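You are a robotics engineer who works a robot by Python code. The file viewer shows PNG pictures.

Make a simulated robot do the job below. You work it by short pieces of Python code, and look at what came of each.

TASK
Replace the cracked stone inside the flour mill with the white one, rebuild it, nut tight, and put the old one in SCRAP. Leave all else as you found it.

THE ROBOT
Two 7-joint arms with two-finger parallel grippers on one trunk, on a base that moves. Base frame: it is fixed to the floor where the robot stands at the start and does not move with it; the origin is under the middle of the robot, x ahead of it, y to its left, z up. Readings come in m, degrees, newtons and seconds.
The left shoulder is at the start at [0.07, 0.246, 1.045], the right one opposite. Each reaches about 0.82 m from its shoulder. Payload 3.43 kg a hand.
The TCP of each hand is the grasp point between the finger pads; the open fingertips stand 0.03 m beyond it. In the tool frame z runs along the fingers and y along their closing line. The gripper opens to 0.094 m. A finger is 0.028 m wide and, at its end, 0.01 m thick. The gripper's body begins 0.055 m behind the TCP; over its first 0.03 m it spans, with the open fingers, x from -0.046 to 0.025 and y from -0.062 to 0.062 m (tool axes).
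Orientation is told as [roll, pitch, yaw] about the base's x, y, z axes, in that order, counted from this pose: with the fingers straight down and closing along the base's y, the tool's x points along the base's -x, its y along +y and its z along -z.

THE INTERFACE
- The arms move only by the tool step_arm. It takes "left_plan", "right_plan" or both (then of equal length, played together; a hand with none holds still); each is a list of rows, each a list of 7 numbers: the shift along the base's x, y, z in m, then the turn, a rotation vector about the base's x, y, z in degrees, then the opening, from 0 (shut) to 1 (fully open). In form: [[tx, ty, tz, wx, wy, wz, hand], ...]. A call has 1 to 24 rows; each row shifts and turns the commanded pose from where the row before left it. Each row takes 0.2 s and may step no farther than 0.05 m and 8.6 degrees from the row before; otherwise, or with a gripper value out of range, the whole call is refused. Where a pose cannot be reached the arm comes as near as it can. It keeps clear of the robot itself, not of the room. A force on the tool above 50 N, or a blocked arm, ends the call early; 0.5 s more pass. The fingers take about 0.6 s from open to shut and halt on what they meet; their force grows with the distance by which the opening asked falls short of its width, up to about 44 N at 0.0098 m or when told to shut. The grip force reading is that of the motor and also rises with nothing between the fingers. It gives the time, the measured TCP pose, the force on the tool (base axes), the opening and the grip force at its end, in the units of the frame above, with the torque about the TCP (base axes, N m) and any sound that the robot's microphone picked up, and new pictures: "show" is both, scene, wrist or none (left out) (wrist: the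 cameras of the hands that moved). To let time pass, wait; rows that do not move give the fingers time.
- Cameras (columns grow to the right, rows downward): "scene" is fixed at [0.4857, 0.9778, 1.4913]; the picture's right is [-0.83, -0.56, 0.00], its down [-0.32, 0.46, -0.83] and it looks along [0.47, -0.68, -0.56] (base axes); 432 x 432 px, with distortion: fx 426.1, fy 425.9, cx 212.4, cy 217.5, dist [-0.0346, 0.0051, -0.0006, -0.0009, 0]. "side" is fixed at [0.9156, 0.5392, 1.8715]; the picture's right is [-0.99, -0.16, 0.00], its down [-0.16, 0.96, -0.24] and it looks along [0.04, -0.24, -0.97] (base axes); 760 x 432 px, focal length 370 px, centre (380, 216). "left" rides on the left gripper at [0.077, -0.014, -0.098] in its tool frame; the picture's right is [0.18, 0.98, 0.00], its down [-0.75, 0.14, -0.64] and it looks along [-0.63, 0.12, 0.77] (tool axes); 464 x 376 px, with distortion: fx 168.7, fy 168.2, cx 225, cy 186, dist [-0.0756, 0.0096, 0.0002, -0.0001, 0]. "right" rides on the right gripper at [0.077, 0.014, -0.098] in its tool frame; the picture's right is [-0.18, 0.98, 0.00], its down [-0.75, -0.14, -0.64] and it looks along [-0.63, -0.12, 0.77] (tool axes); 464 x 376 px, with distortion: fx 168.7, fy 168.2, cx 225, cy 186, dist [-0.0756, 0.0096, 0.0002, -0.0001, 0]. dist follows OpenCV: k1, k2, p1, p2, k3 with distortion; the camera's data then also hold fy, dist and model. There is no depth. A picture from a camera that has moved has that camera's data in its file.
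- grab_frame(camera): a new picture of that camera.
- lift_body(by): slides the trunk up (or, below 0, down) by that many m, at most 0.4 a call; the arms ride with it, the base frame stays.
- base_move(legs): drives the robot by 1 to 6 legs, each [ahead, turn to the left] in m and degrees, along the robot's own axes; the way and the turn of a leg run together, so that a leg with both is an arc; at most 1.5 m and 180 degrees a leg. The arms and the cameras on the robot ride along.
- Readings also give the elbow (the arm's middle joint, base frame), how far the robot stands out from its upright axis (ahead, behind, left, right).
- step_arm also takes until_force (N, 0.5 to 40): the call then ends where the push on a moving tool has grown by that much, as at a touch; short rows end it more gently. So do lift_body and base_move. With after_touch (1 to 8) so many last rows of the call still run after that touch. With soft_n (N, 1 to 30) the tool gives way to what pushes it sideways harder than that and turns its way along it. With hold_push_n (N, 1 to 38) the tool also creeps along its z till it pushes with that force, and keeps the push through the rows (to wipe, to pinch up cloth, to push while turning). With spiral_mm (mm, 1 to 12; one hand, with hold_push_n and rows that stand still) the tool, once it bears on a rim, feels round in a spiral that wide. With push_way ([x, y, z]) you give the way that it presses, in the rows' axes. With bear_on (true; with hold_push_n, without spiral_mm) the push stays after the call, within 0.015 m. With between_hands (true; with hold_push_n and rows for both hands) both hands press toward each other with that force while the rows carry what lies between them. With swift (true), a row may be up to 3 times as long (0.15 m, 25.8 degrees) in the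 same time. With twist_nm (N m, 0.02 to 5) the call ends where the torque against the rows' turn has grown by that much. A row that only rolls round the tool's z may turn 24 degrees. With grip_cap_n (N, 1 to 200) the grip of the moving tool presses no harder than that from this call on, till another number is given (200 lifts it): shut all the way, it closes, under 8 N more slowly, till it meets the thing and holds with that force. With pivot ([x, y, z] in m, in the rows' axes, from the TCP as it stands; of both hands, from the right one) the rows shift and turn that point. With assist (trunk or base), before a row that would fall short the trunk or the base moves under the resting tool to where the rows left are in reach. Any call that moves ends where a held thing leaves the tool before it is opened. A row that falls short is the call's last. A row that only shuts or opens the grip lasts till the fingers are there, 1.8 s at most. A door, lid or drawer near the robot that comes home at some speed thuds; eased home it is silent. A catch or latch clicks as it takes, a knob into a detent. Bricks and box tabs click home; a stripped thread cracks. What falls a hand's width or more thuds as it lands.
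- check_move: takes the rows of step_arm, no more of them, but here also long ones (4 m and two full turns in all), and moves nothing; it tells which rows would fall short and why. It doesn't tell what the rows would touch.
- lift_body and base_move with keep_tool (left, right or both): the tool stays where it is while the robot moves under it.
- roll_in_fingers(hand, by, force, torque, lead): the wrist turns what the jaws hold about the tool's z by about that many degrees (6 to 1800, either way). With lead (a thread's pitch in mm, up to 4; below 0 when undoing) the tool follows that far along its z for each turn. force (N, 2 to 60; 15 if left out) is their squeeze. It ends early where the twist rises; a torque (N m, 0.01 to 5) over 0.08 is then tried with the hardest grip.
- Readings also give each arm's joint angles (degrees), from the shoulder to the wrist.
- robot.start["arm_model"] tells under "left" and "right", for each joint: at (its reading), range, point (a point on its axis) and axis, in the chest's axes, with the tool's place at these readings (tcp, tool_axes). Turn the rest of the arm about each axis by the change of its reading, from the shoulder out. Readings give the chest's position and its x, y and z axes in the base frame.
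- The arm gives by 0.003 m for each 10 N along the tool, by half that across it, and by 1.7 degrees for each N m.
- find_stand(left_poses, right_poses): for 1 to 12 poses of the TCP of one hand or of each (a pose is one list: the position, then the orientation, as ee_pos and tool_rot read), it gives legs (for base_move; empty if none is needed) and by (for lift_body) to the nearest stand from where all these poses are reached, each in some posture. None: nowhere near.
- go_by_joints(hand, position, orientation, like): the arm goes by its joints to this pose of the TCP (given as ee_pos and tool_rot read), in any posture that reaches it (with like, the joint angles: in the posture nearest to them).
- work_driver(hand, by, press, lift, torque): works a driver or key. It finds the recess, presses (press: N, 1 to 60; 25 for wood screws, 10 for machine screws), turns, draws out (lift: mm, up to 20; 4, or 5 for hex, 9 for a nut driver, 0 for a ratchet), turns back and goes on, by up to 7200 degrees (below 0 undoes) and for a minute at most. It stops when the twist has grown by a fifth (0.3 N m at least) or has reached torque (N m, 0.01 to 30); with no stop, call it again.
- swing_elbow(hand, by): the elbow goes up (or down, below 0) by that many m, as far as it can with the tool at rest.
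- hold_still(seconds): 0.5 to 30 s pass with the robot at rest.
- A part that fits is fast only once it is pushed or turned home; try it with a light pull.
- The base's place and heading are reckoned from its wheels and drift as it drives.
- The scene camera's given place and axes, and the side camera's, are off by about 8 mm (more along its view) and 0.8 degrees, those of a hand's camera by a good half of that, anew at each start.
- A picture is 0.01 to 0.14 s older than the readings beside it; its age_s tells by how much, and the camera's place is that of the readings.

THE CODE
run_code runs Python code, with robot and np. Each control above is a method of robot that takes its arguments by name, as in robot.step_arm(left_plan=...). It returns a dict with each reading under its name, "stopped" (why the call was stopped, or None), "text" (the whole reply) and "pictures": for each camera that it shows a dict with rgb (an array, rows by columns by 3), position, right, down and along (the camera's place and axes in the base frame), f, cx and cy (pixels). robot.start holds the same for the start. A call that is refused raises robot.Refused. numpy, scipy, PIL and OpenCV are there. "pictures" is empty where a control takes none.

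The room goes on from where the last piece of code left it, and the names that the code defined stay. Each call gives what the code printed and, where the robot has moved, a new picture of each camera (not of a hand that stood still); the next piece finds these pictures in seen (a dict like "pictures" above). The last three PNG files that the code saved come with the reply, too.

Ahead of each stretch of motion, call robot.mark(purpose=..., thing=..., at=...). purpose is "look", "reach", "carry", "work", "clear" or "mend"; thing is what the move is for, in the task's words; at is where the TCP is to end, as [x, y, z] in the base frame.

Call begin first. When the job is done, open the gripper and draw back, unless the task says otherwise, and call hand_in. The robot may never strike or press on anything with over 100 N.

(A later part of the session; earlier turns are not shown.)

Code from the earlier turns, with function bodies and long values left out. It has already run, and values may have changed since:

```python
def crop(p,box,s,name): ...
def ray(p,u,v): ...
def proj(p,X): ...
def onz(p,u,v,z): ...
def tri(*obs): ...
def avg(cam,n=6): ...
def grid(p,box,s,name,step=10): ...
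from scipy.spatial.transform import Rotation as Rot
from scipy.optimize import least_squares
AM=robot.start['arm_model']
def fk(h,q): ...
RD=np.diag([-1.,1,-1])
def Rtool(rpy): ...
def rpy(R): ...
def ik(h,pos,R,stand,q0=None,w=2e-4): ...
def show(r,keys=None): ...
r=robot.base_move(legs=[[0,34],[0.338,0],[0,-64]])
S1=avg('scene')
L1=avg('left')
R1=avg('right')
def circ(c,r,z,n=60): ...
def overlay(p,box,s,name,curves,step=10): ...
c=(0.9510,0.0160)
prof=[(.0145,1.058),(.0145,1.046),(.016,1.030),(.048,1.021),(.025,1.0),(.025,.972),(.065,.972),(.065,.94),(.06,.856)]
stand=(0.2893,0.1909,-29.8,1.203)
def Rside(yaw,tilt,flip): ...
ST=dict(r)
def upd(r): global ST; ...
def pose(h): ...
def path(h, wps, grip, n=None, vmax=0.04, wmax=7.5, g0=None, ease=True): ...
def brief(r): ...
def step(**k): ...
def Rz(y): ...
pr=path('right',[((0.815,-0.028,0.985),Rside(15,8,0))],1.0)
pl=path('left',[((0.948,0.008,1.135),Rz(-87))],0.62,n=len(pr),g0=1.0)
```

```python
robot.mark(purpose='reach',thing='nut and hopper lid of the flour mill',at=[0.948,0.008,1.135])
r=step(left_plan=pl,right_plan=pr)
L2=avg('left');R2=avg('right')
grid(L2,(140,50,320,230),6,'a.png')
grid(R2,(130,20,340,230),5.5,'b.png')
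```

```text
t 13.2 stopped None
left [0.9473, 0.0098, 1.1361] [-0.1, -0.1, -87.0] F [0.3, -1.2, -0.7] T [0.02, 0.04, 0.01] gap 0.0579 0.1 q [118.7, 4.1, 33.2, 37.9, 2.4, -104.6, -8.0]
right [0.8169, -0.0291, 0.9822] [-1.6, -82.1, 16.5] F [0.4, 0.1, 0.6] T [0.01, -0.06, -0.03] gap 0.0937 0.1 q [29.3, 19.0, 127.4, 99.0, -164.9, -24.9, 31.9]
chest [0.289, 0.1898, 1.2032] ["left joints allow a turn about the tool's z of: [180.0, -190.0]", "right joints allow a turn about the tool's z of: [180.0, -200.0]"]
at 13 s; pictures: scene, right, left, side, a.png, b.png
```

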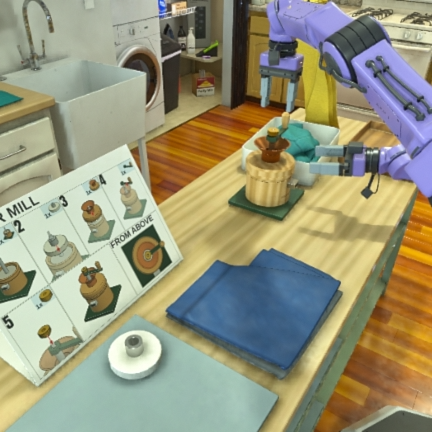

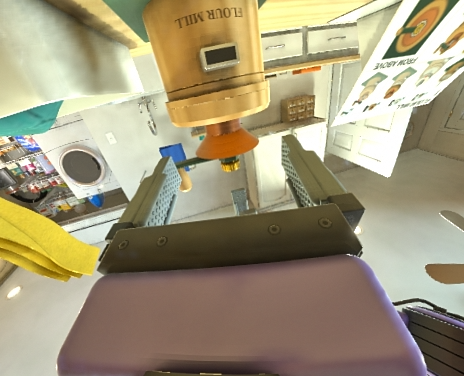

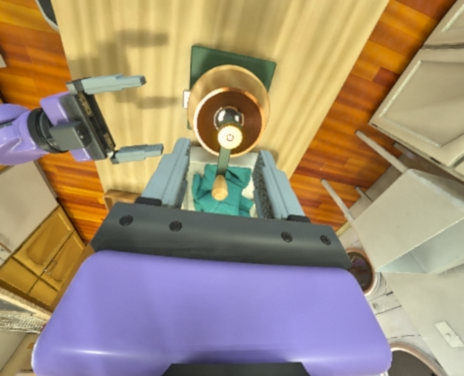

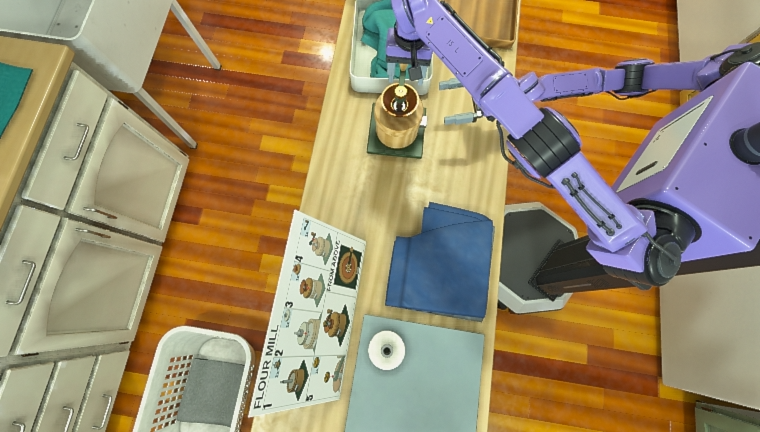

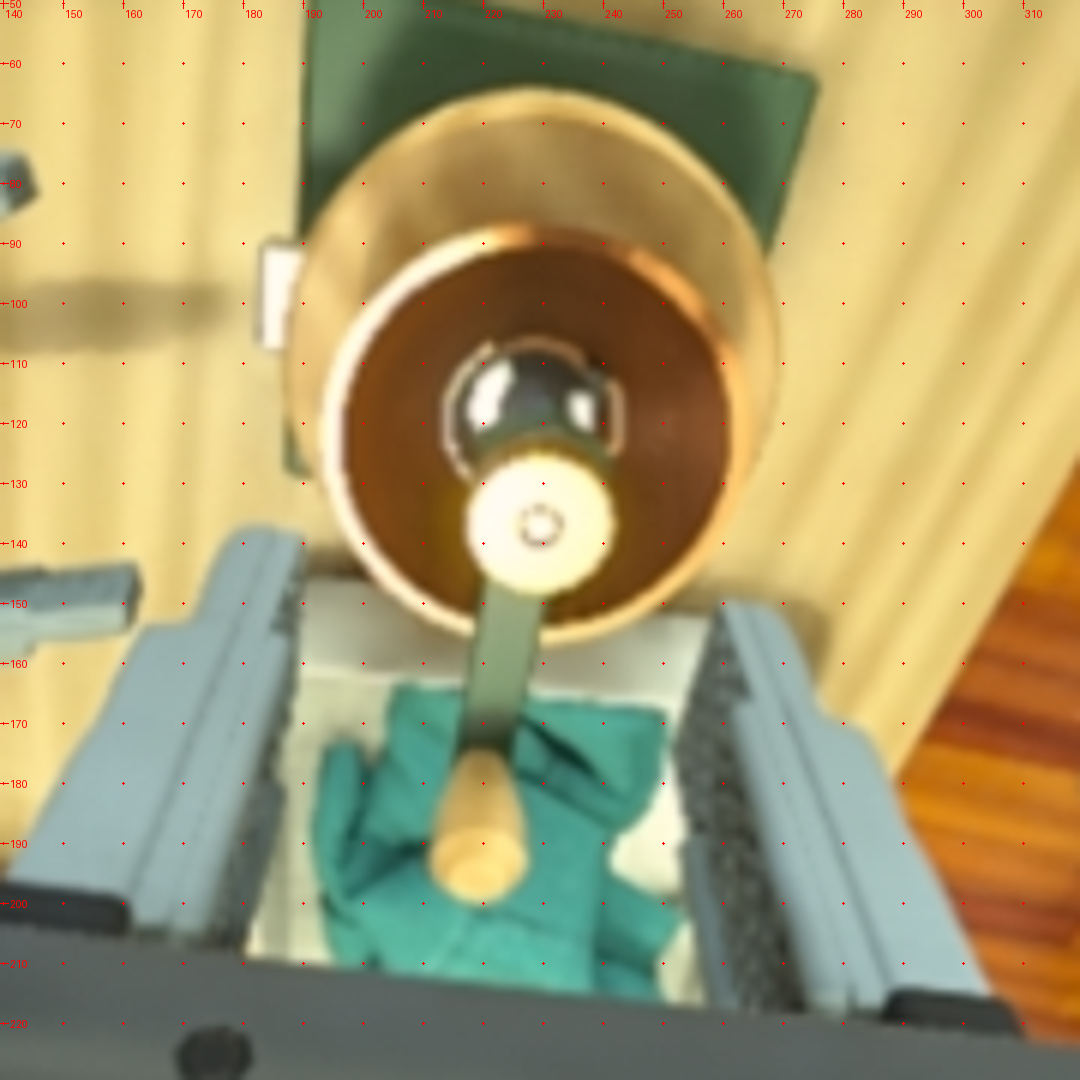

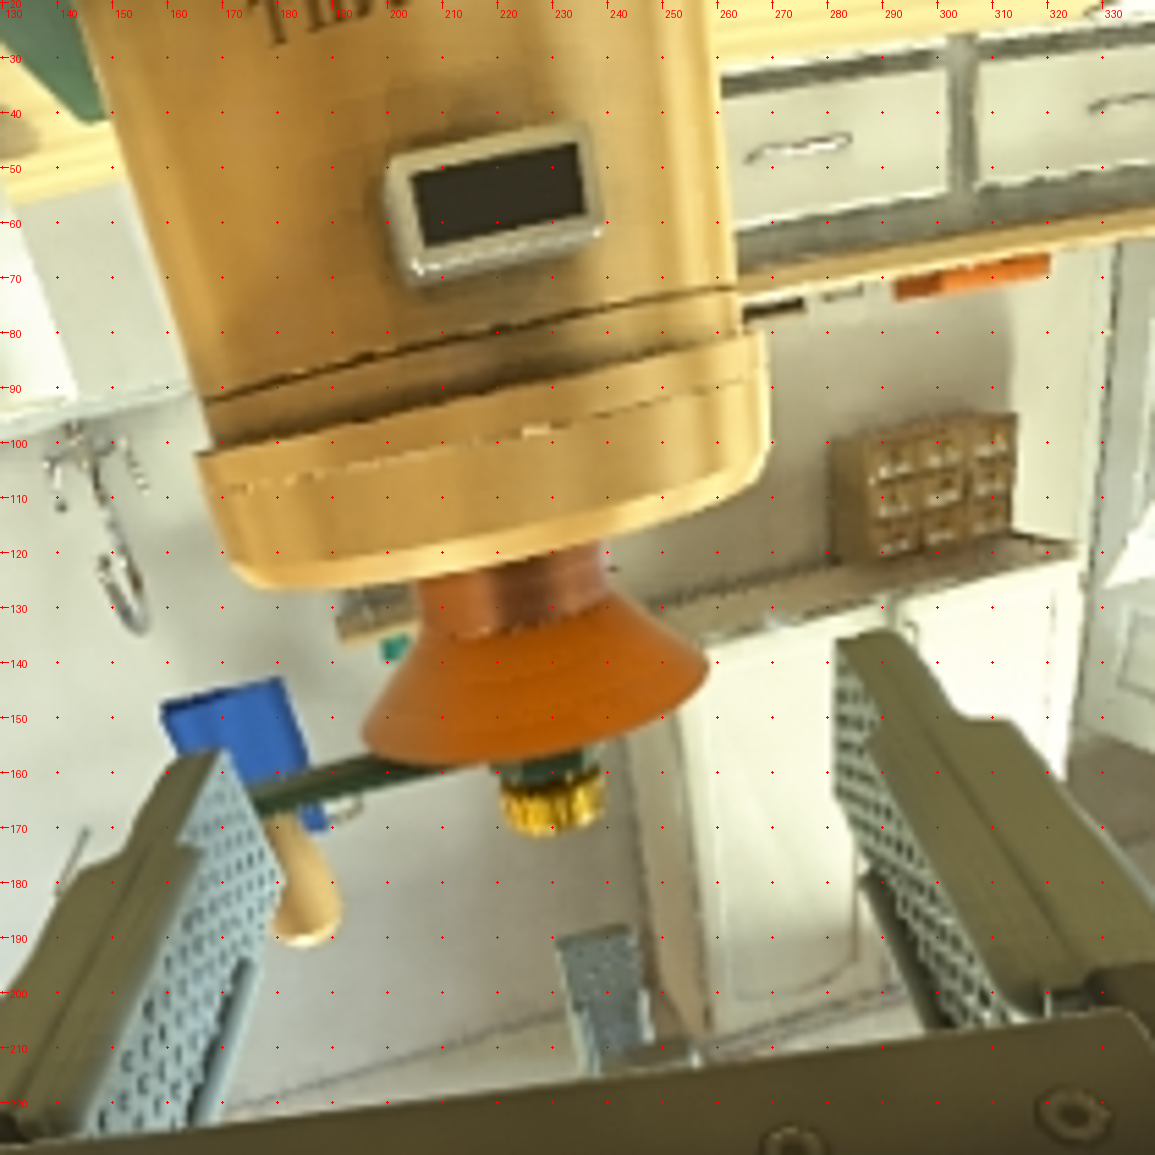

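```python
S2=avg('scene');D2=avg('side')
ST2=dict(ST)
print(ST['right_elbow'],ST['left_elbow'])
def tips(st,h,w=0.014):
    p=np.array(st[h+'_ee_pos']);R=Rtool(st[h+'_tool_rot']);g=st[h+'_finger_gap']/2;out=[]
    for s in(-1,1):
        out.append(np.array([[w,s*g,-0.02],[w,s*g,.03],[-w,s*g,.03],[-w,s*g,-0.02]])@R.T+p)
        out.append(np.array([[w,s*g,.03],[w,s*(g+.01),.03],[-w,s*(g+.01),.03],[-w,s*g,.03]])@R.T+p)
    return out
T=tips(ST,'left')+tips(ST,'right')
overlay(L2,(100,65,290,185),7,'a.png',T)
overlay(R2,(145,125,315,225),8,'b.png',T)
overlay(S2,(245,50,365,190),8,'c.png',T)
```

```text
[0.3213, -0.1972, 0.9679] [0.7043, 0.2386, 1.322]
at 13 s; pictures: a.png, b.png, c.png
```

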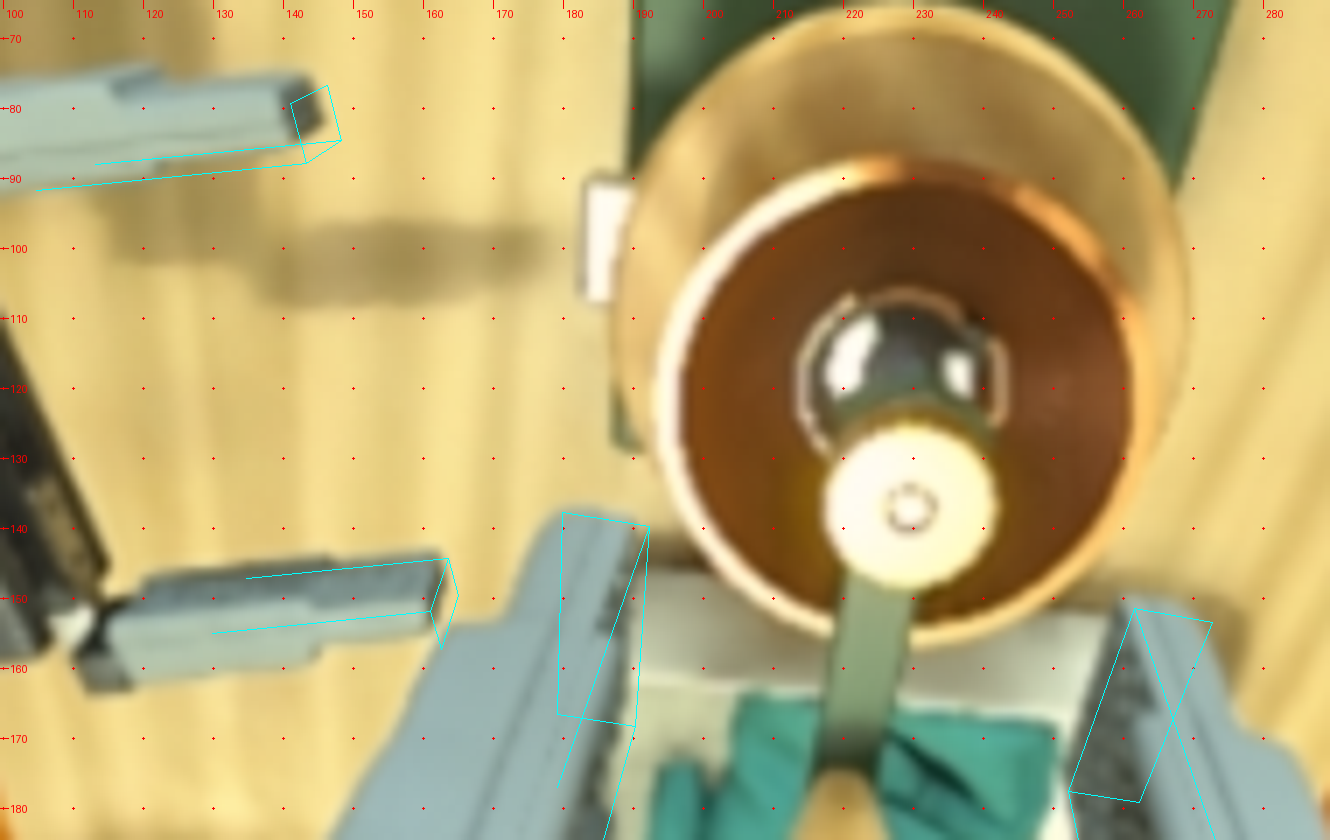

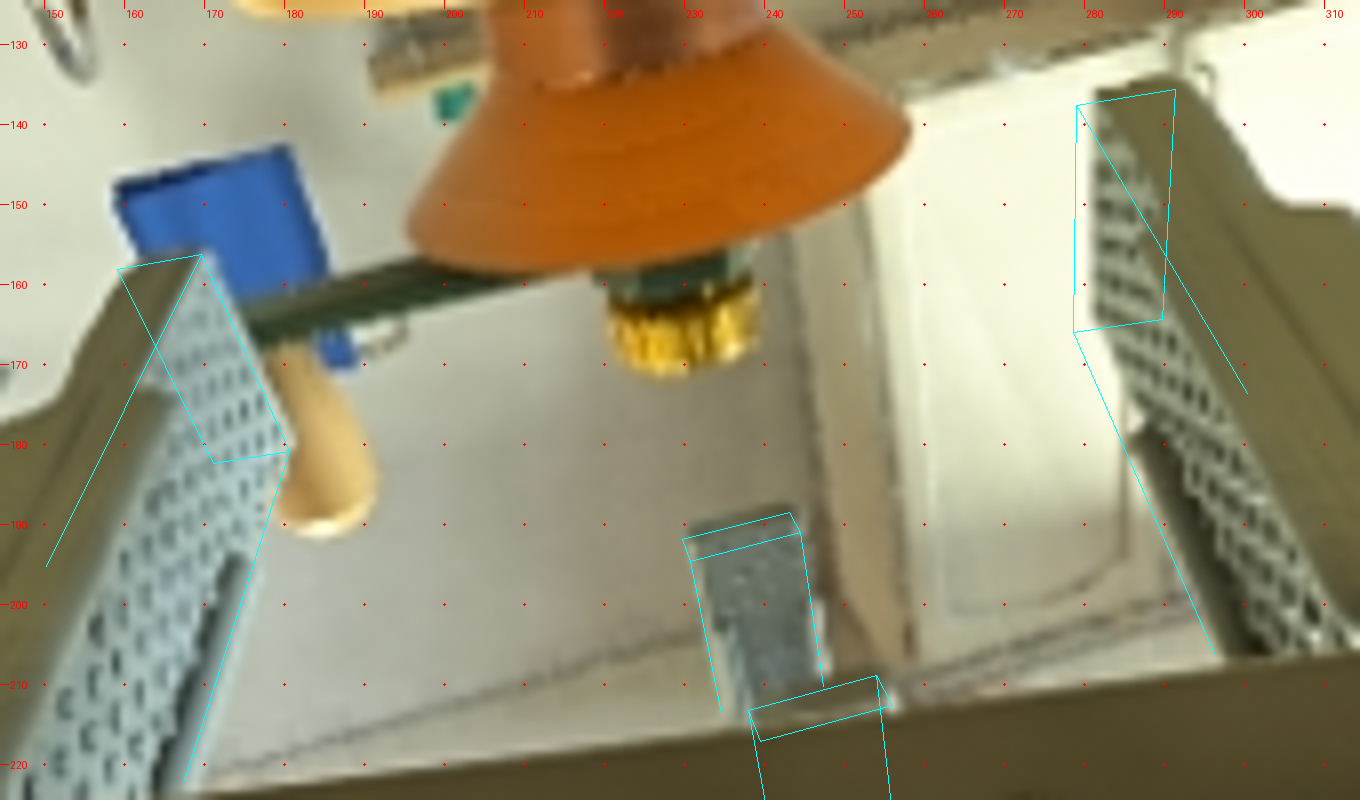

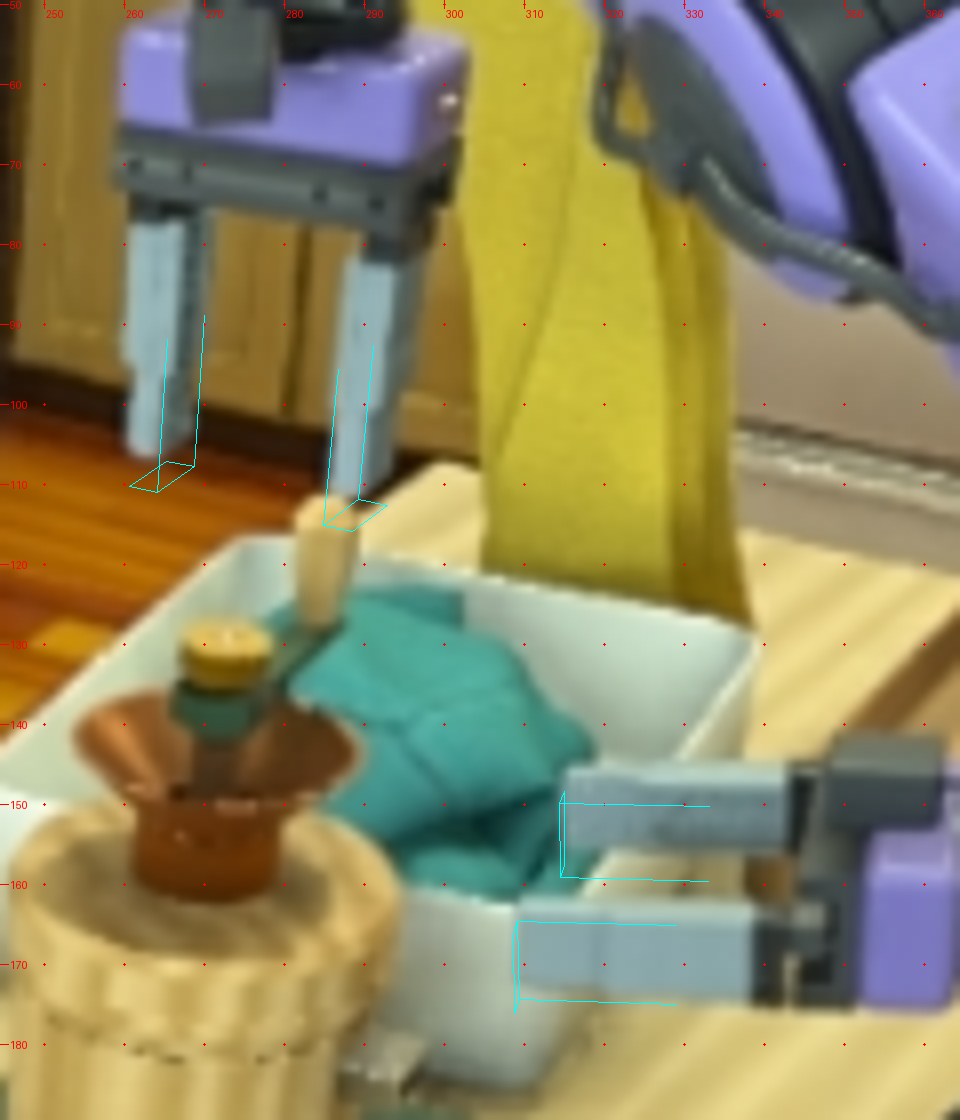

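```python
grid(R2,(185,105,275,180),14,'a.png',step=5)
grid(L2,(175,35,285,165),9,'b.png',step=5)
grid(L1,(145,125,305,200),9,'c.png',step=5)
```

```text
at 13 s; pictures: a.png, b.png, c.png
```

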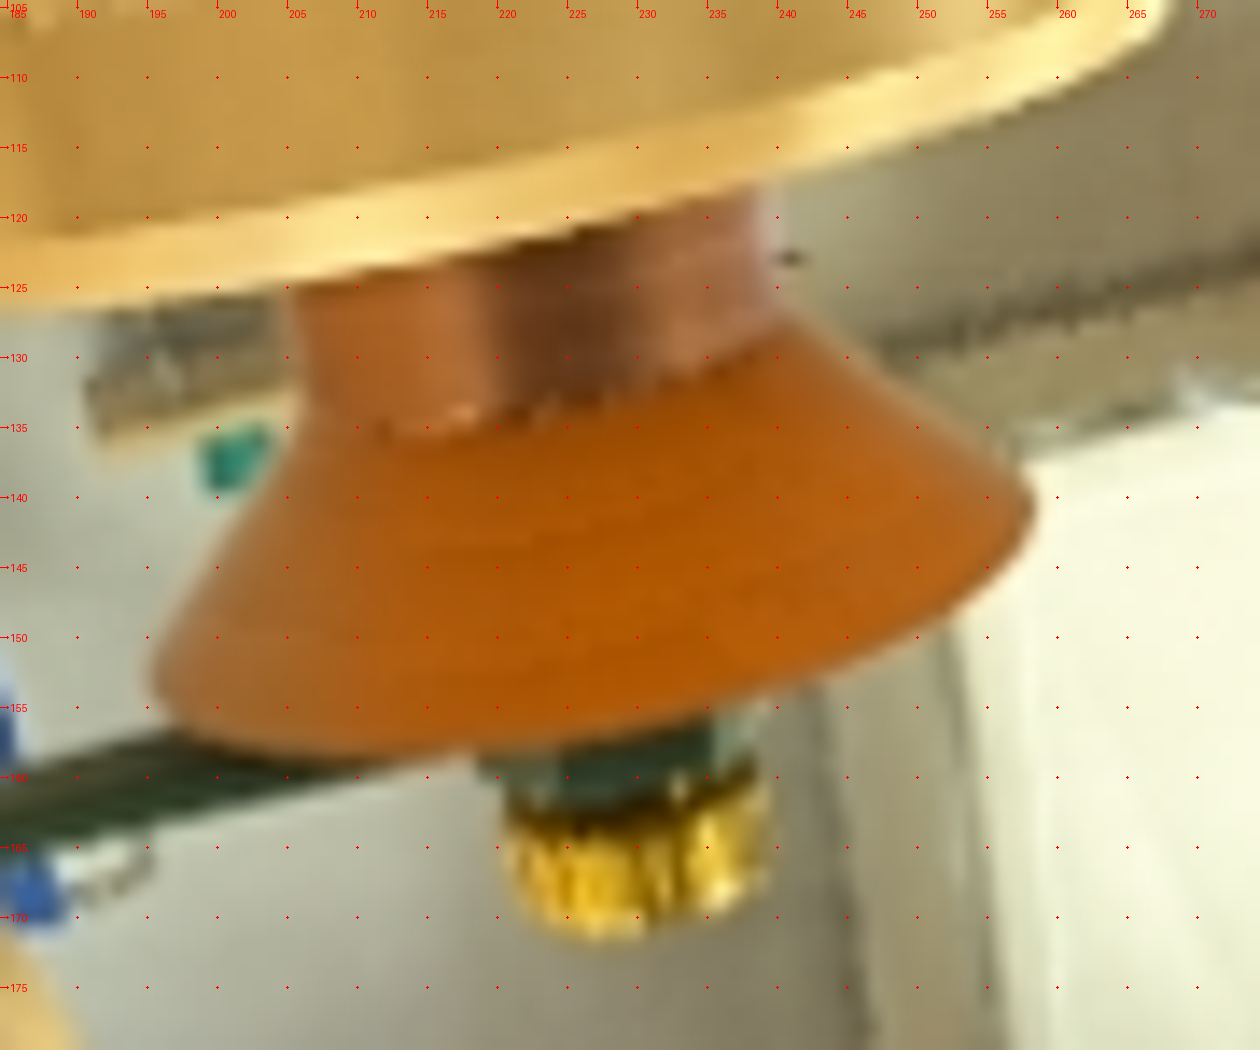

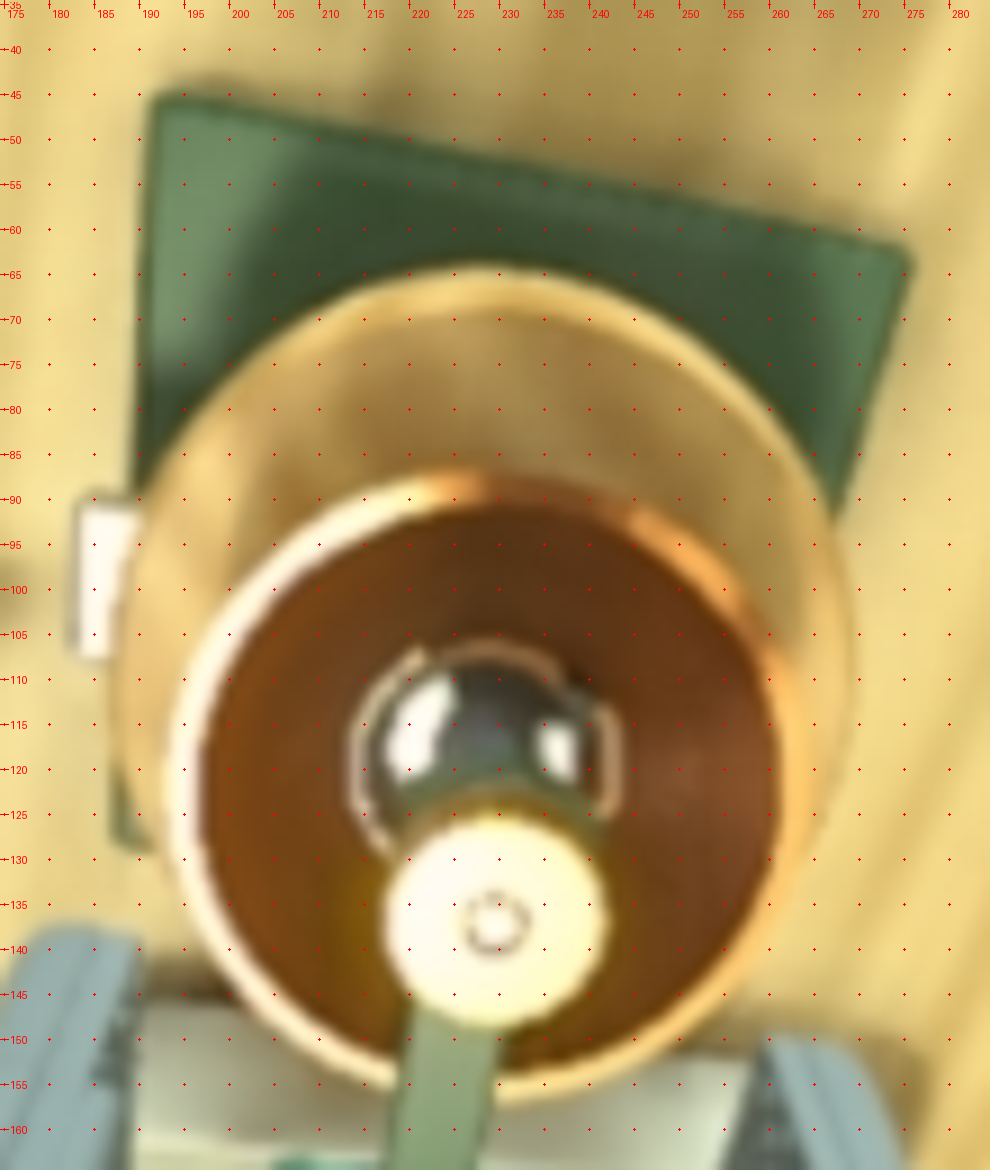

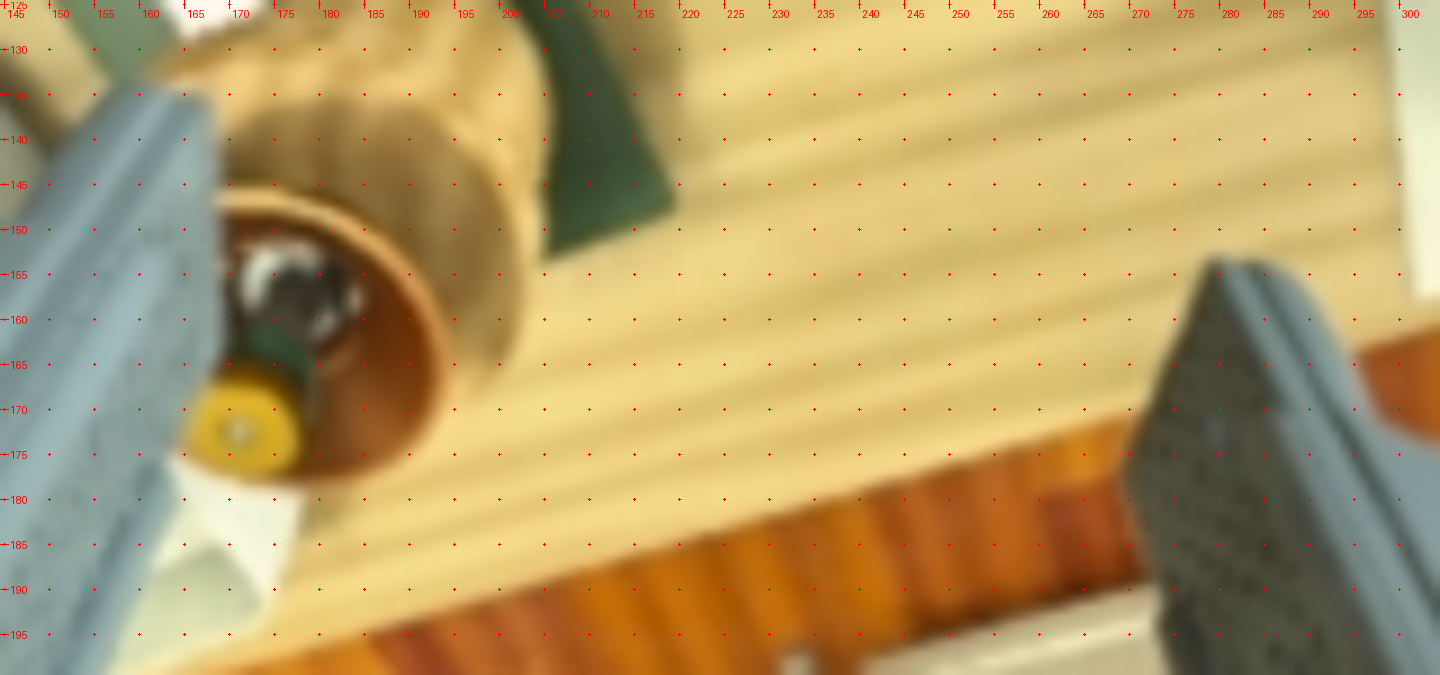

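```python
def corr(p,d):
    # d: 3 shift (m) + 3 rot (rad) in camera axes
    A=np.c_[p['right'],p['down'],p['along']];q=dict(p);q['position']=np.array(p['position'])+A@d[:3]
    B=A@Rot.from_rotvec(d[3:]).as_matrix();q['right'],q['down'],q['along']=B.T;return q
def tp(st,h,x,s,z=.03,dy=0): return np.array(st[h+'_ee_pos'])+Rtool(st[h+'_tool_rot'])@np.array([x,s*(st[h+'_finger_gap']/2+dy),z])
ST1={'left_ee_pos':[0.8557, 0.1684, 1.2585],'left_tool_rot':[0,0,-29.8],'left_finger_gap':.0941}
def cdist(p,c,r,z,uv):
    C=proj(p,circ(c,r,z,361));uv=np.array(uv,float);out=[]
    for q in uv:
        i=np.argmin(((C[:-1]-q)**2).sum(1));t=C[i+1]-C[i-1 if i else -2];t/=np.linalg.norm(t);e=q-C[i];out.append(t[0]*e[1]-t[1]*e[0])
    return np.array(out)
names=['cx','cy','znut','rnut','zhop','rhop','zneck','rneck','zlid','rlid','zpl','hpl','yaw','zcr','rcr']
x0=np.r_[np.zeros(24),[.948,.008,1.045,.015,1.008,.048,.985,.025,.955,.066,.843,.08,0.05,1.032,.016]]
def res(x):
    dL,dR,dS,dD=x[:24].reshape(4,6);m=dict(zip(names,x[24:]));c=(m['cx'],m['cy'])
    l1,l2,r1,r2,s,d=corr(L1,dL),corr(L2,dL),corr(R1,dR),corr(R2,dR),corr(S2,dS),corr(D2,dD)
    E=[]
    def pt(p,X,uv,w=1): E.append(w*(proj(p,X)[0]-uv))
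    pt(l2,tp(ST2,'left',.014,-1),(190.3,138.3));pt(l2,tp(ST2,'left',.014,1),(259.3,149.5))
    pt(l1,tp(ST1,'left',.014,-1),(168.3,135));pt(l1,tp(ST1,'left',.014,1),(278.8,152.8));pt(l1,tp(ST1,'left',-.014,1),(269,177),.5);pt(l1,tp(ST1,'left',-.014,-1),(169.5,163),.5)
    pt(l2,tp(ST2,'right',-.014,-1),(159.8,150.3),.5);pt(l2,tp(ST2,'right',.014,-1),(162.3,142.8),.5);pt(l2,tp(ST2,'right',.014,1),(145.8,82.7),.5)
    pt(r2,tp(ST2,'right',.014,-1),(169.8,155.3));pt(r2,tp(ST2,'right',-.014,-1),(181,180));pt(r2,tp(ST2,'right',.014,1),(281.2,135.7));pt(r2,tp(ST2,'right',-.014,1),(281,164.5))
    pt(r2,tp(ST2,'left',-.014,1),(231.3,193.3),.4);pt(r2,tp(ST2,'left',.014,1),(245,190),.4)
    pt(s,tp(ST2,'left',.014,1),(264,107),.5);pt(s,tp(ST2,'right',-.014,1),(309.3,162),.5);pt(s,tp(ST2,'right',-.014,-1),(315.3,145.5),.5)
    N=[*c,m['znut']]
    pt(l1,N,(171,172.5));pt(r1,N,(371,193));pt(l2,N,(229.4,137.1),2);pt(s,N,(272.7,129.4));pt(d,N,(400.5,90.5))
    def cor(a,b): 
        t=m['yaw'];return [c[0]+m['hpl']*(a*np.cos(t)-b*np.sin(t)),c[1]+m['hpl']*(a*np.sin(t)+b*np.cos(t)),m['zpl']]
    pt(l2,cor(-1,1),(191.3,46),.7);pt(l2,cor(1,1),(276,63.5),.7);pt(l2,cor(-1,-1),(186.7,128.5),.7)
    pt(l1,cor(-1,1),(196.5,101.3),.7);pt(l1,cor(1,1),(219.9,147.7),.7);pt(l1,cor(-1,-1),(150.3,124),.7);pt(r1,cor(-1,1),(348.7,123.7),.7)
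    pt(s,cor(1,1),(227.8,200.3),.7);pt(s,cor(-1,1),(281.3,217.5),.7);pt(s,cor(-1,-1),(303.5,190),.7)
    pt(d,cor(1,1),(366.7,151.5),.7);pt(d,cor(-1,1),(421.3,156.5),.7);pt(d,cor(-1,-1),(425.5,107.5),.7)
    E.append(cdist(l2,c,m['rnut'],m['znut'],[(217.4,137),(241.6,137),(229.4,125.6),(229.4,148.4)]))
    E.append(cdist(r2,c,m['rnut'],m['znut'],[(223,170),(228,171.6),(234,170.2),(238.5,167)]))
    E.append(cdist(r2,c,m['rcr'],m['zcr'],[(221,161.2),(226,162.2),(232,161),(237,158)])*.5)
    E.append([(m['rcr']-.016)/.001])
    E.append(cdist(l2,c,m['rhop'],m['zhop'],[(192.9,122),(264.4,122),(228,86.7),(231,157.2),(205,95.2),(205,149),(253.3,147.5),(252,95)]))
    E.append(cdist(r2,c,m['rhop'],m['zhop'],[(195.2,153.5),(200,157.7),(210,158.8),(225,157),(240,153.5),(252,148.5),(258.4,141)]))
    E.append(cdist(l1,c,m['rhop'],m['zhop'],[(172,145.2),(194.5,165),(179,178.6)])*.7)
    E.append(cdist(r2,c,m['rneck'],m['zneck'],[(206.3,134),(215,135.6),(225,133.8),(235,130.8),(240.5,127)])*.7)
    E.append([(m['rneck']-.0245)/.001])
    E.append(cdist(l2,c,m['rlid'],m['zlid'],[(186.6,110),(269.8,107),(200,77),(260,80.5)])*.7)
    E.append(cdist(r2,c,m['rlid']-.004,m['zlid']+.004,[(180,126.6),(200,125.3),(220,122),(240,117.3),(260,111.2)])*.5)
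    E.append(np.r_[dL[:3]/.003,dL[3:]/.006,dR[:3]/.003,dR[3:]/.006,dS[:3]/.015,dS[3:]/.014,dD[:3]/.015,dD[3:]/.014]*.5)
    return np.concatenate([np.ravel(e) for e in E])
sol=least_squares(res,x0,x_scale=.003,diff_step=None,loss='soft_l1')
dL,dR,dS,dD=sol.x[:24].reshape(4,6);M=dict(zip(names,sol.x[24:].round(4)));print(M);print(sol.x[:24].reshape(4,6).round(4));print(res(sol.x).round(1))
sd=np.sqrt(np.diag(np.linalg.inv(sol.jac.T@sol.jac)))*.5;print(dict(zip(names,sd[24:].round(4))))
CAL=dict(left=dL,right=dR,scene=dS,side=dD)
def cam(n,k=5): return corr(avg(n,k),CAL[n])
c=(M['cx'],M['cy'])
prof=[(M['rnut'],M['znut']),(M['rcr'],M['zcr']),(M['rhop'],M['zhop']),(M['rneck'],M['zneck']),(M['rlid'],M['zlid']),(M['rlid']-.004,M['zlid']+.004),(M['rlid'],.928),(.061,.918)]
overlay(corr(R2,dR),(150,60,290,200),8,'a.png',[circ(c,r,z) for r,z in prof])
overlay(corr(S2,dS),(235,105,305,215),11,'b.png',[circ(c,r,z) for r,z in prof+[(M['rneck'],M['zlid']+.004)]])
```

```text
{'cx': np.float64(0.9569), 'cy': np.float64(0.0013), 'znut': np.float64(1.0395), 'rnut': np.float64(0.0148), 'zhop': np.float64(1.0014), 'rhop': np.float64(0.0499), 'zneck': np.float64(0.9876), 'rneck': np.float64(0.0248), 'zlid': np.float64(0.9511), 'rlid': np.float64(0.0682), 'zpl': np.float64(0.8358), 'hpl': np.float64(0.0826), 'yaw': np.float64(0.0615), 'zcr': np.float64(1.0338), 'rcr': np.float64(0.0161)}
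[[ 0.0016  0.0008 -0.0008 -0.0067  0.0002  0.0051]
 [-0.0002  0.0001  0.0026 -0.0044 -0.0058  0.0076]
 [ 0.0013 -0.0031  0.0138 -0.0108  0.0027 -0.0061]
 [-0.0062  0.0011  0.0047  0.0043  0.0019 -0.0036]]
[-0.1 -0.3 -0.  -0.1  0.2 -0.4  0.2  0.2 -0.4  0.5 -0.1  0.2  0.1  0.2
  0.1  0.2  0.4  0.3 -0.1  0.1  0.2  0.4 -0.2 -0.4 -0.3 -0.1  0.3  0.2
  0.3  0.1 -0.  -0.3 -0.  -0.4 -0.3  0.4 -0.2  0.1 -0.6  0.5 -0.1  0.5
 -0.1  0.2 -0.1  0.1  0.2 -0.5 -0.  -0.3  0.6 -0.1 -0.2 -0.2 -0.3  0.3
 -0.1 -0.1 -0.  -0.1  0.2 -0.1  0.2 -0.2  0.1  0.3  0.  -0.2  0.2  0.
  0.  -0.1 -0.2  0.1 -0.1  0.2  0.1 -0.5 -0.2  0.4 -0.9  0.7  0.8 -0.8
  0.1  0.  -0.2 -0.   0.4  0.4  0.5  0.4 -0.2  0.5 -0.5 -0.3  0.3  0.2
  0.1  1.1  0.4  0.1 -0.6 -3.2  0.9  1.7  0.2 -3.   0.3 -0.3 -0.2  0.3
  0.1  0.   0.1  0.   0.  -0.2  0.3  0.1 -0.1 -0.6  0.   0.4 -0.   0.
  0.4 -0.4 -0.5  0.6  0.  -0.1  0.5 -0.4  0.1 -0.2 -0.2  0.   0.2  0.2
  0.1 -0.1]
{'cx': np.float64(0.0003), 'cy': np.float64(0.0004), 'znut': np.float64(0.0007), 'rnut': np.float64(0.0003), 'zhop': np.float64(0.0005), 'rhop': np.float64(0.0003), 'zneck': np.float64(0.0011), 'rneck': np.float64(0.0005), 'zlid': np.float64(0.0006), 'rlid': np.float64(0.0006), 'zpl': np.float64(0.002), 'hpl': np.float64(0.0005), 'yaw': np.float64(0.0062), 'zcr': np.float64(0.0015), 'rcr': np.float64(0.0005)}
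at 13 s; pictures: a.png, b.png
```

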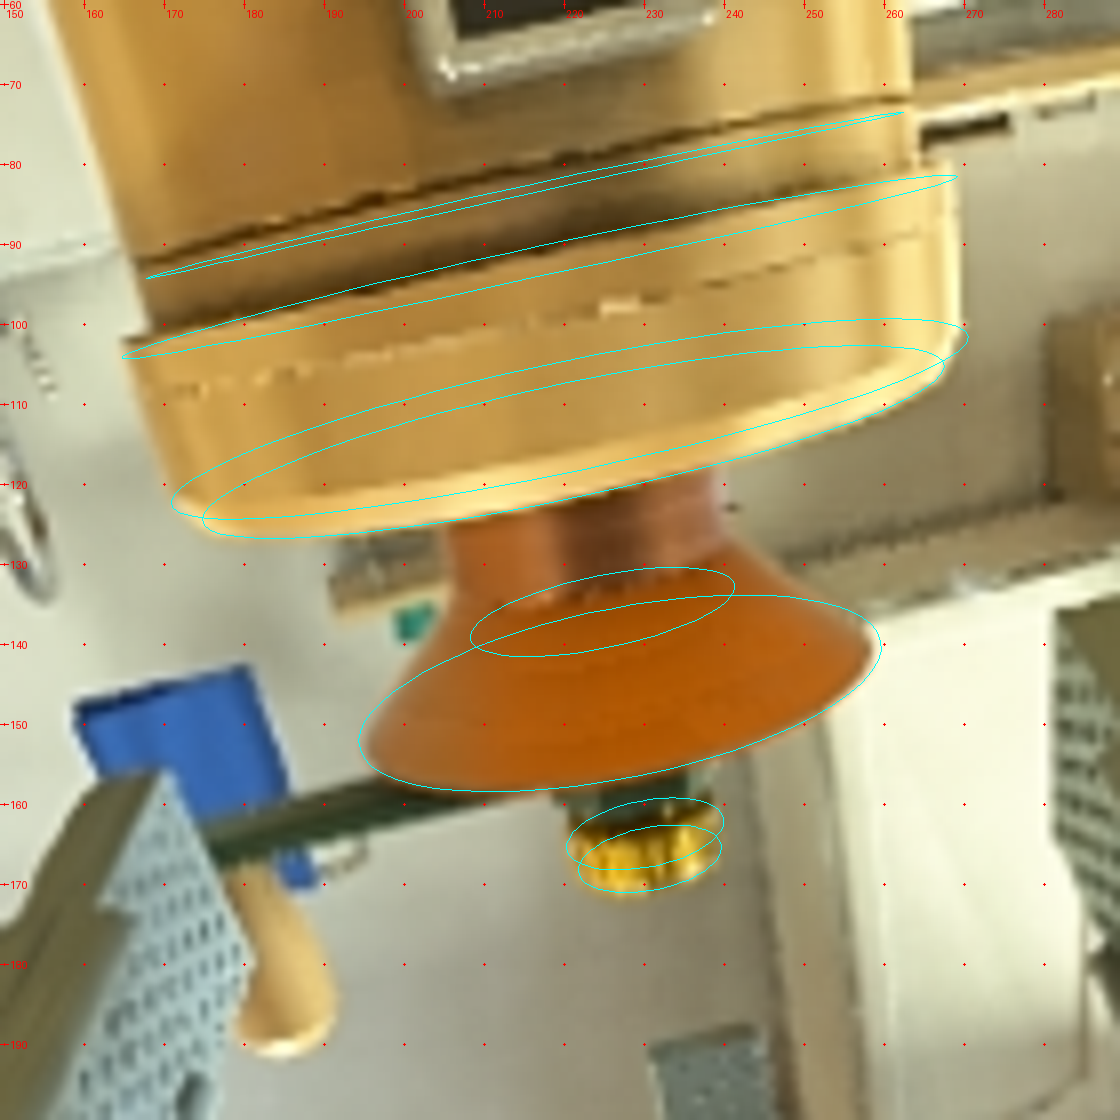

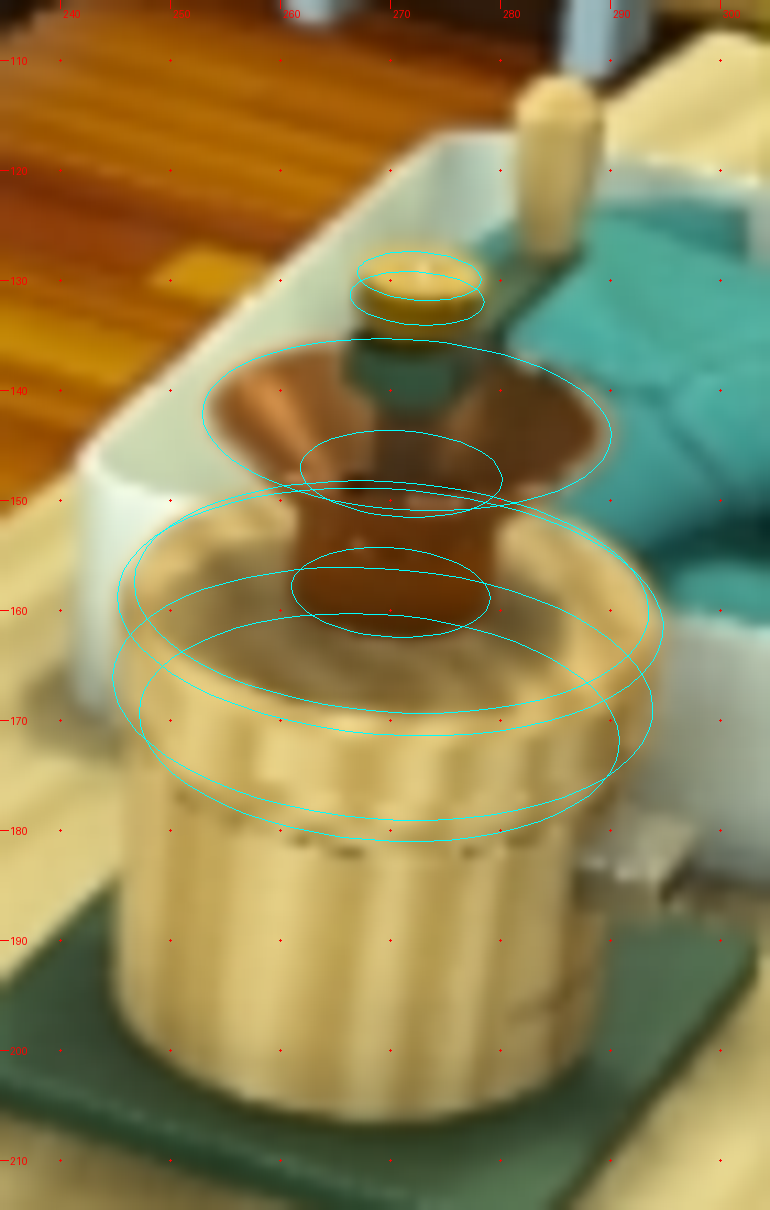

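```python
x1=sol.x.copy();x1[24+names.index('zcr')]=1.025;x1[24+names.index('zneck')]=.979
sol=least_squares(res,x1,x_scale=.003,loss='soft_l1')
dL,dR,dS,dD=sol.x[:24].reshape(4,6);M=dict(zip(names,sol.x[24:].round(4).tolist()));print(M,sol.cost);CAL=dict(left=dL,right=dR,scene=dS,side=dD)
c=np.array([M['cx'],M['cy']])
prof=[(M['rnut'],M['znut']),(M['rcr'],M['zcr']),(M['rhop'],M['zhop']),(M['rneck'],M['zneck']),(M['rlid'],M['zlid']),(M['rlid']-.004,M['zlid']+.004)]
overlay(corr(R2,dR),(150,60,290,200),8,'a.png',[circ(c,r,z) for r,z in prof])
print('spout',[tri((corr(R2,dR),*a),(corr(L2,dL),*b)) for a,b in [((202.5,71),(182.7,107.5)),((239,62.5),(183.3,90.7))]])
qr=np.array(ST['right_joint angles'])
for yaw in (-10,0,15,30):
    u=np.array([np.cos(np.radians(yaw)),np.sin(np.radians(yaw))]);g=c-0.017*u;q=qr
    for p in [(*g,.971),(*g,1.05),(*g,1.125),(.80,-.12,1.125),(.80,-.12,1.0)]:
        o=ik('right',p,Rside(yaw,0,0),stand,q);q=o[0];print(yaw,np.round(p,3),o)
```

```text
{'cx': 0.9569, 'cy': 0.0012, 'znut': 1.0395, 'rnut': 0.0148, 'zhop': 1.0014, 'rhop': 0.0499, 'zneck': 0.9789, 'rneck': 0.0247, 'zlid': 0.9511, 'rlid': 0.0682, 'zpl': 0.8359, 'hpl': 0.0825, 'yaw': 0.0612, 'zcr': 1.023, 'rcr': 0.016} 5.382332704075315
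spout [(array([ 0.8761, -0.0194,  0.9071]), [0.0018, 0.0018]), (array([0.8744, 0.011 , 0.9069]), [0.0004, 0.0004])]
-10 [0.94  0.004 0.971] (array([  32.,  -21.,  143.,   55.,  -88.,   26., -101.]), 0.0, array([ 0.42, -0.03,  0.99]))
-10 [0.94  0.004 1.05 ] (array([  35.,  -19.,  140.,   66.,  -62.,   33., -129.]), 0.0, array([ 0.43, -0.04,  1.  ]))
-10 [0.94  0.004 1.125] (array([  41.,  -19.,  139.,   72.,  -49.,   43., -144.]), 0.0, array([ 0.45, -0.06,  1.02]))
-10 [ 0.8   -0.12   1.125] (array([  28.,   14.,  142.,  113.,  -28.,   52., -156.]), 0.0, array([ 0.33, -0.18,  0.96]))
-10 [ 0.8  -0.12  1.  ] (array([  13.,    9.,  145.,  103.,  -40.,   29., -143.]), 0.0, array([ 0.29, -0.13,  0.93]))
0 [0.94  0.001 0.971] (array([ 39.,  -9., 127.,  58., -69.,  22., -96.]), 0.0, array([ 0.43, -0.09,  1.  ]))
0 [9.40e-01 1.00e-03 1.05e+00] (array([  49.,   -3.,  119.,   69.,  -43.,   33., -115.]), 0.0, array([ 0.44, -0.14,  1.03]))
0 [9.400e-01 1.000e-03 1.125e+00] (array([  58.,   -0.,  117.,   75.,  -29.,   41., -126.]), 0.0, array([ 0.46, -0.16,  1.06]))
0 [ 0.8   -0.12   1.125] (array([  49.,   36.,  121.,  113.,  -20.,   44., -127.]), 0.0, array([ 0.33, -0.29,  1.05]))
0 [ 0.8  -0.12  1.  ] (array([  32.,   31.,  124.,  103.,  -43.,   29., -110.]), 0.0, array([ 0.3 , -0.24,  0.99]))
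15 [ 0.94  -0.003  0.971] (array([  43.,   -4.,  127.,   57., -162.,    2.,   12.]), 0.0, array([ 0.43, -0.12,  1.  ]))
15 [ 0.94  -0.003  1.05 ] (array([  45.,   -2.,  130.,   68., -158.,  -12.,   16.]), 0.0, array([ 0.43, -0.14,  1.01]))
15 [ 0.94  -0.003  1.125] (array([  50.,   -2.,  132.,   74., -153.,  -24.,   20.]), 0.0, array([ 0.45, -0.15,  1.03]))
15 [ 0.8   -0.12   1.125] (array([  39.,   32.,  136.,  109., -139.,  -26.,   23.]), 0.0, array([ 0.31, -0.27,  1.02]))
15 [ 0.8  -0.12  1.  ] (array([  30.,   31.,  131.,   99., -148.,   -7.,   14.]), 0.0, array([ 0.29, -0.24,  0.99]))
30 [ 0.942 -0.007  0.971] (array([  62.,    1.,   96.,   45., -162.,   24.,   35.]), 0.0, array([ 0.46, -0.17,  1.07]))
30 [ 0.942 -0.007  1.05 ] (array([  70.,    7.,   96.,   59., -158.,   13.,   42.]), 0.0, array([ 0.46, -0.2 ,  1.1 ]))
30 [ 0.942 -0.007  1.125] (array([  79.,   10.,   93.,   66., -153.,    7.,   50.]), 0.0, array([ 0.46, -0.22,  1.15]))
30 [ 0.8   -0.12   1.125] (array([  77.,   46.,   94.,  101., -153.,    8.,   49.]), 0.0, array([ 0.32, -0.33,  1.15]))
30 [ 0.8  -0.12  1.  ] (array([  58.,   41.,   99.,   91., -158.,   17.,   34.]), 0.0, array([ 0.32, -0.3 ,  1.08]))
at 13 s; pictures: a.png
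```

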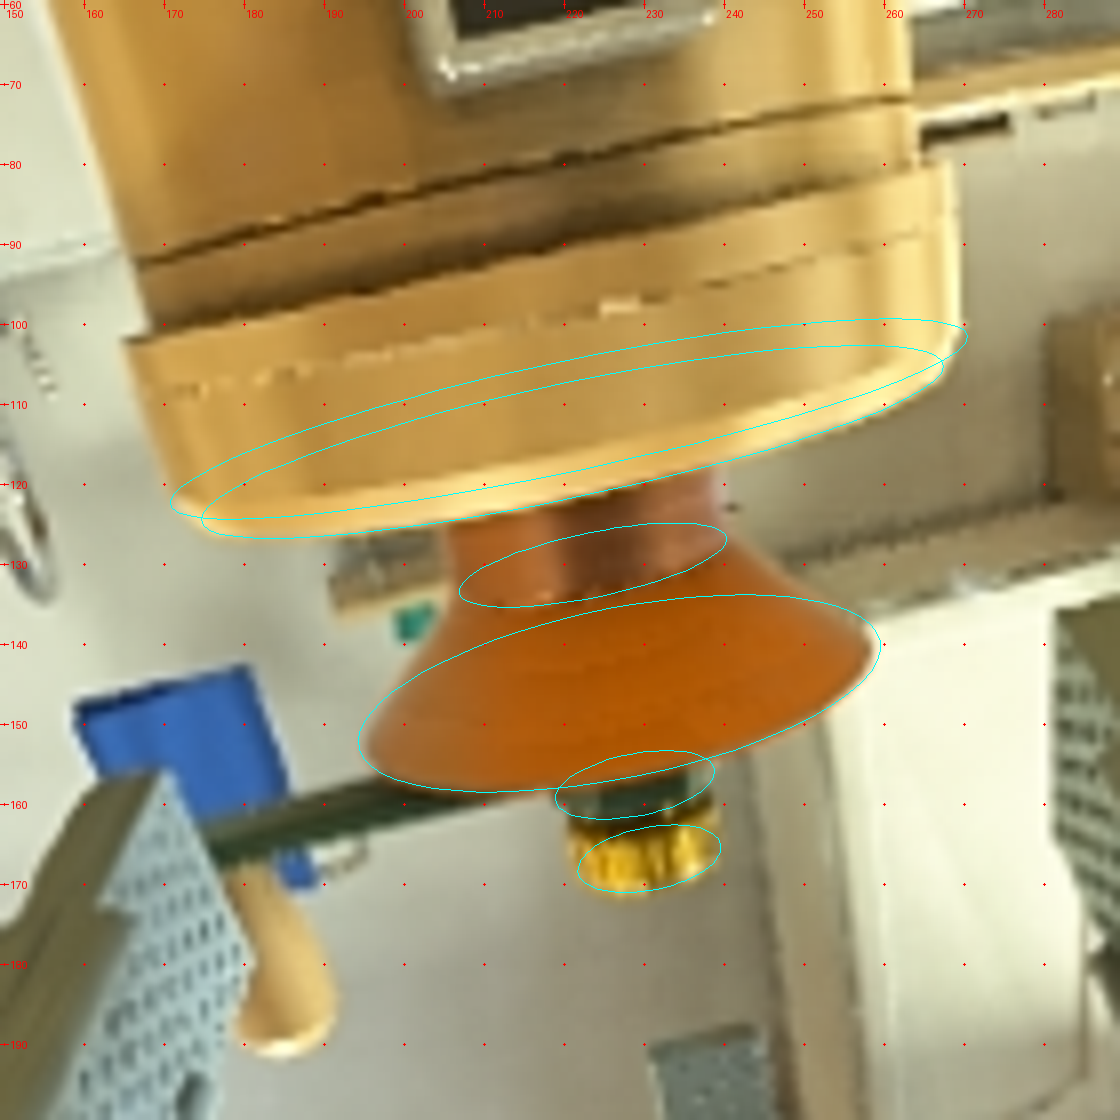

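```python
for yaw in (0,10,28,35):
    u=np.array([np.cos(np.radians(yaw)),np.sin(np.radians(yaw))]);g=c-0.018*u;RL=Rside(yaw,0,0)
    pr=path('right',[((*(g-.075*u),.974),RL),((*g,.972),None),((*g,1.125),None),((.80,-.13,1.125),None)],1.0,vmax=.03,wmax=4)
    print(yaw,len(pr),robot.check_move(right_plan=pr)['text'])
```

```text
0 20 right hand would fall short: row 4, 5, 6, 7, 8, 9, 10, 11, 12 (row 4: joint 3, 5 at its end (1 is at the shoulder); short by 0.014 m and 5.0 degrees; another posture of the arm reaches the last pose; with assist the robot looks for a place from which the rows are in reach)
10 18 every row is in reach
28 19 every row is in reach
35 21 every row is in reach
at 13 s; pictures: scene, side
```

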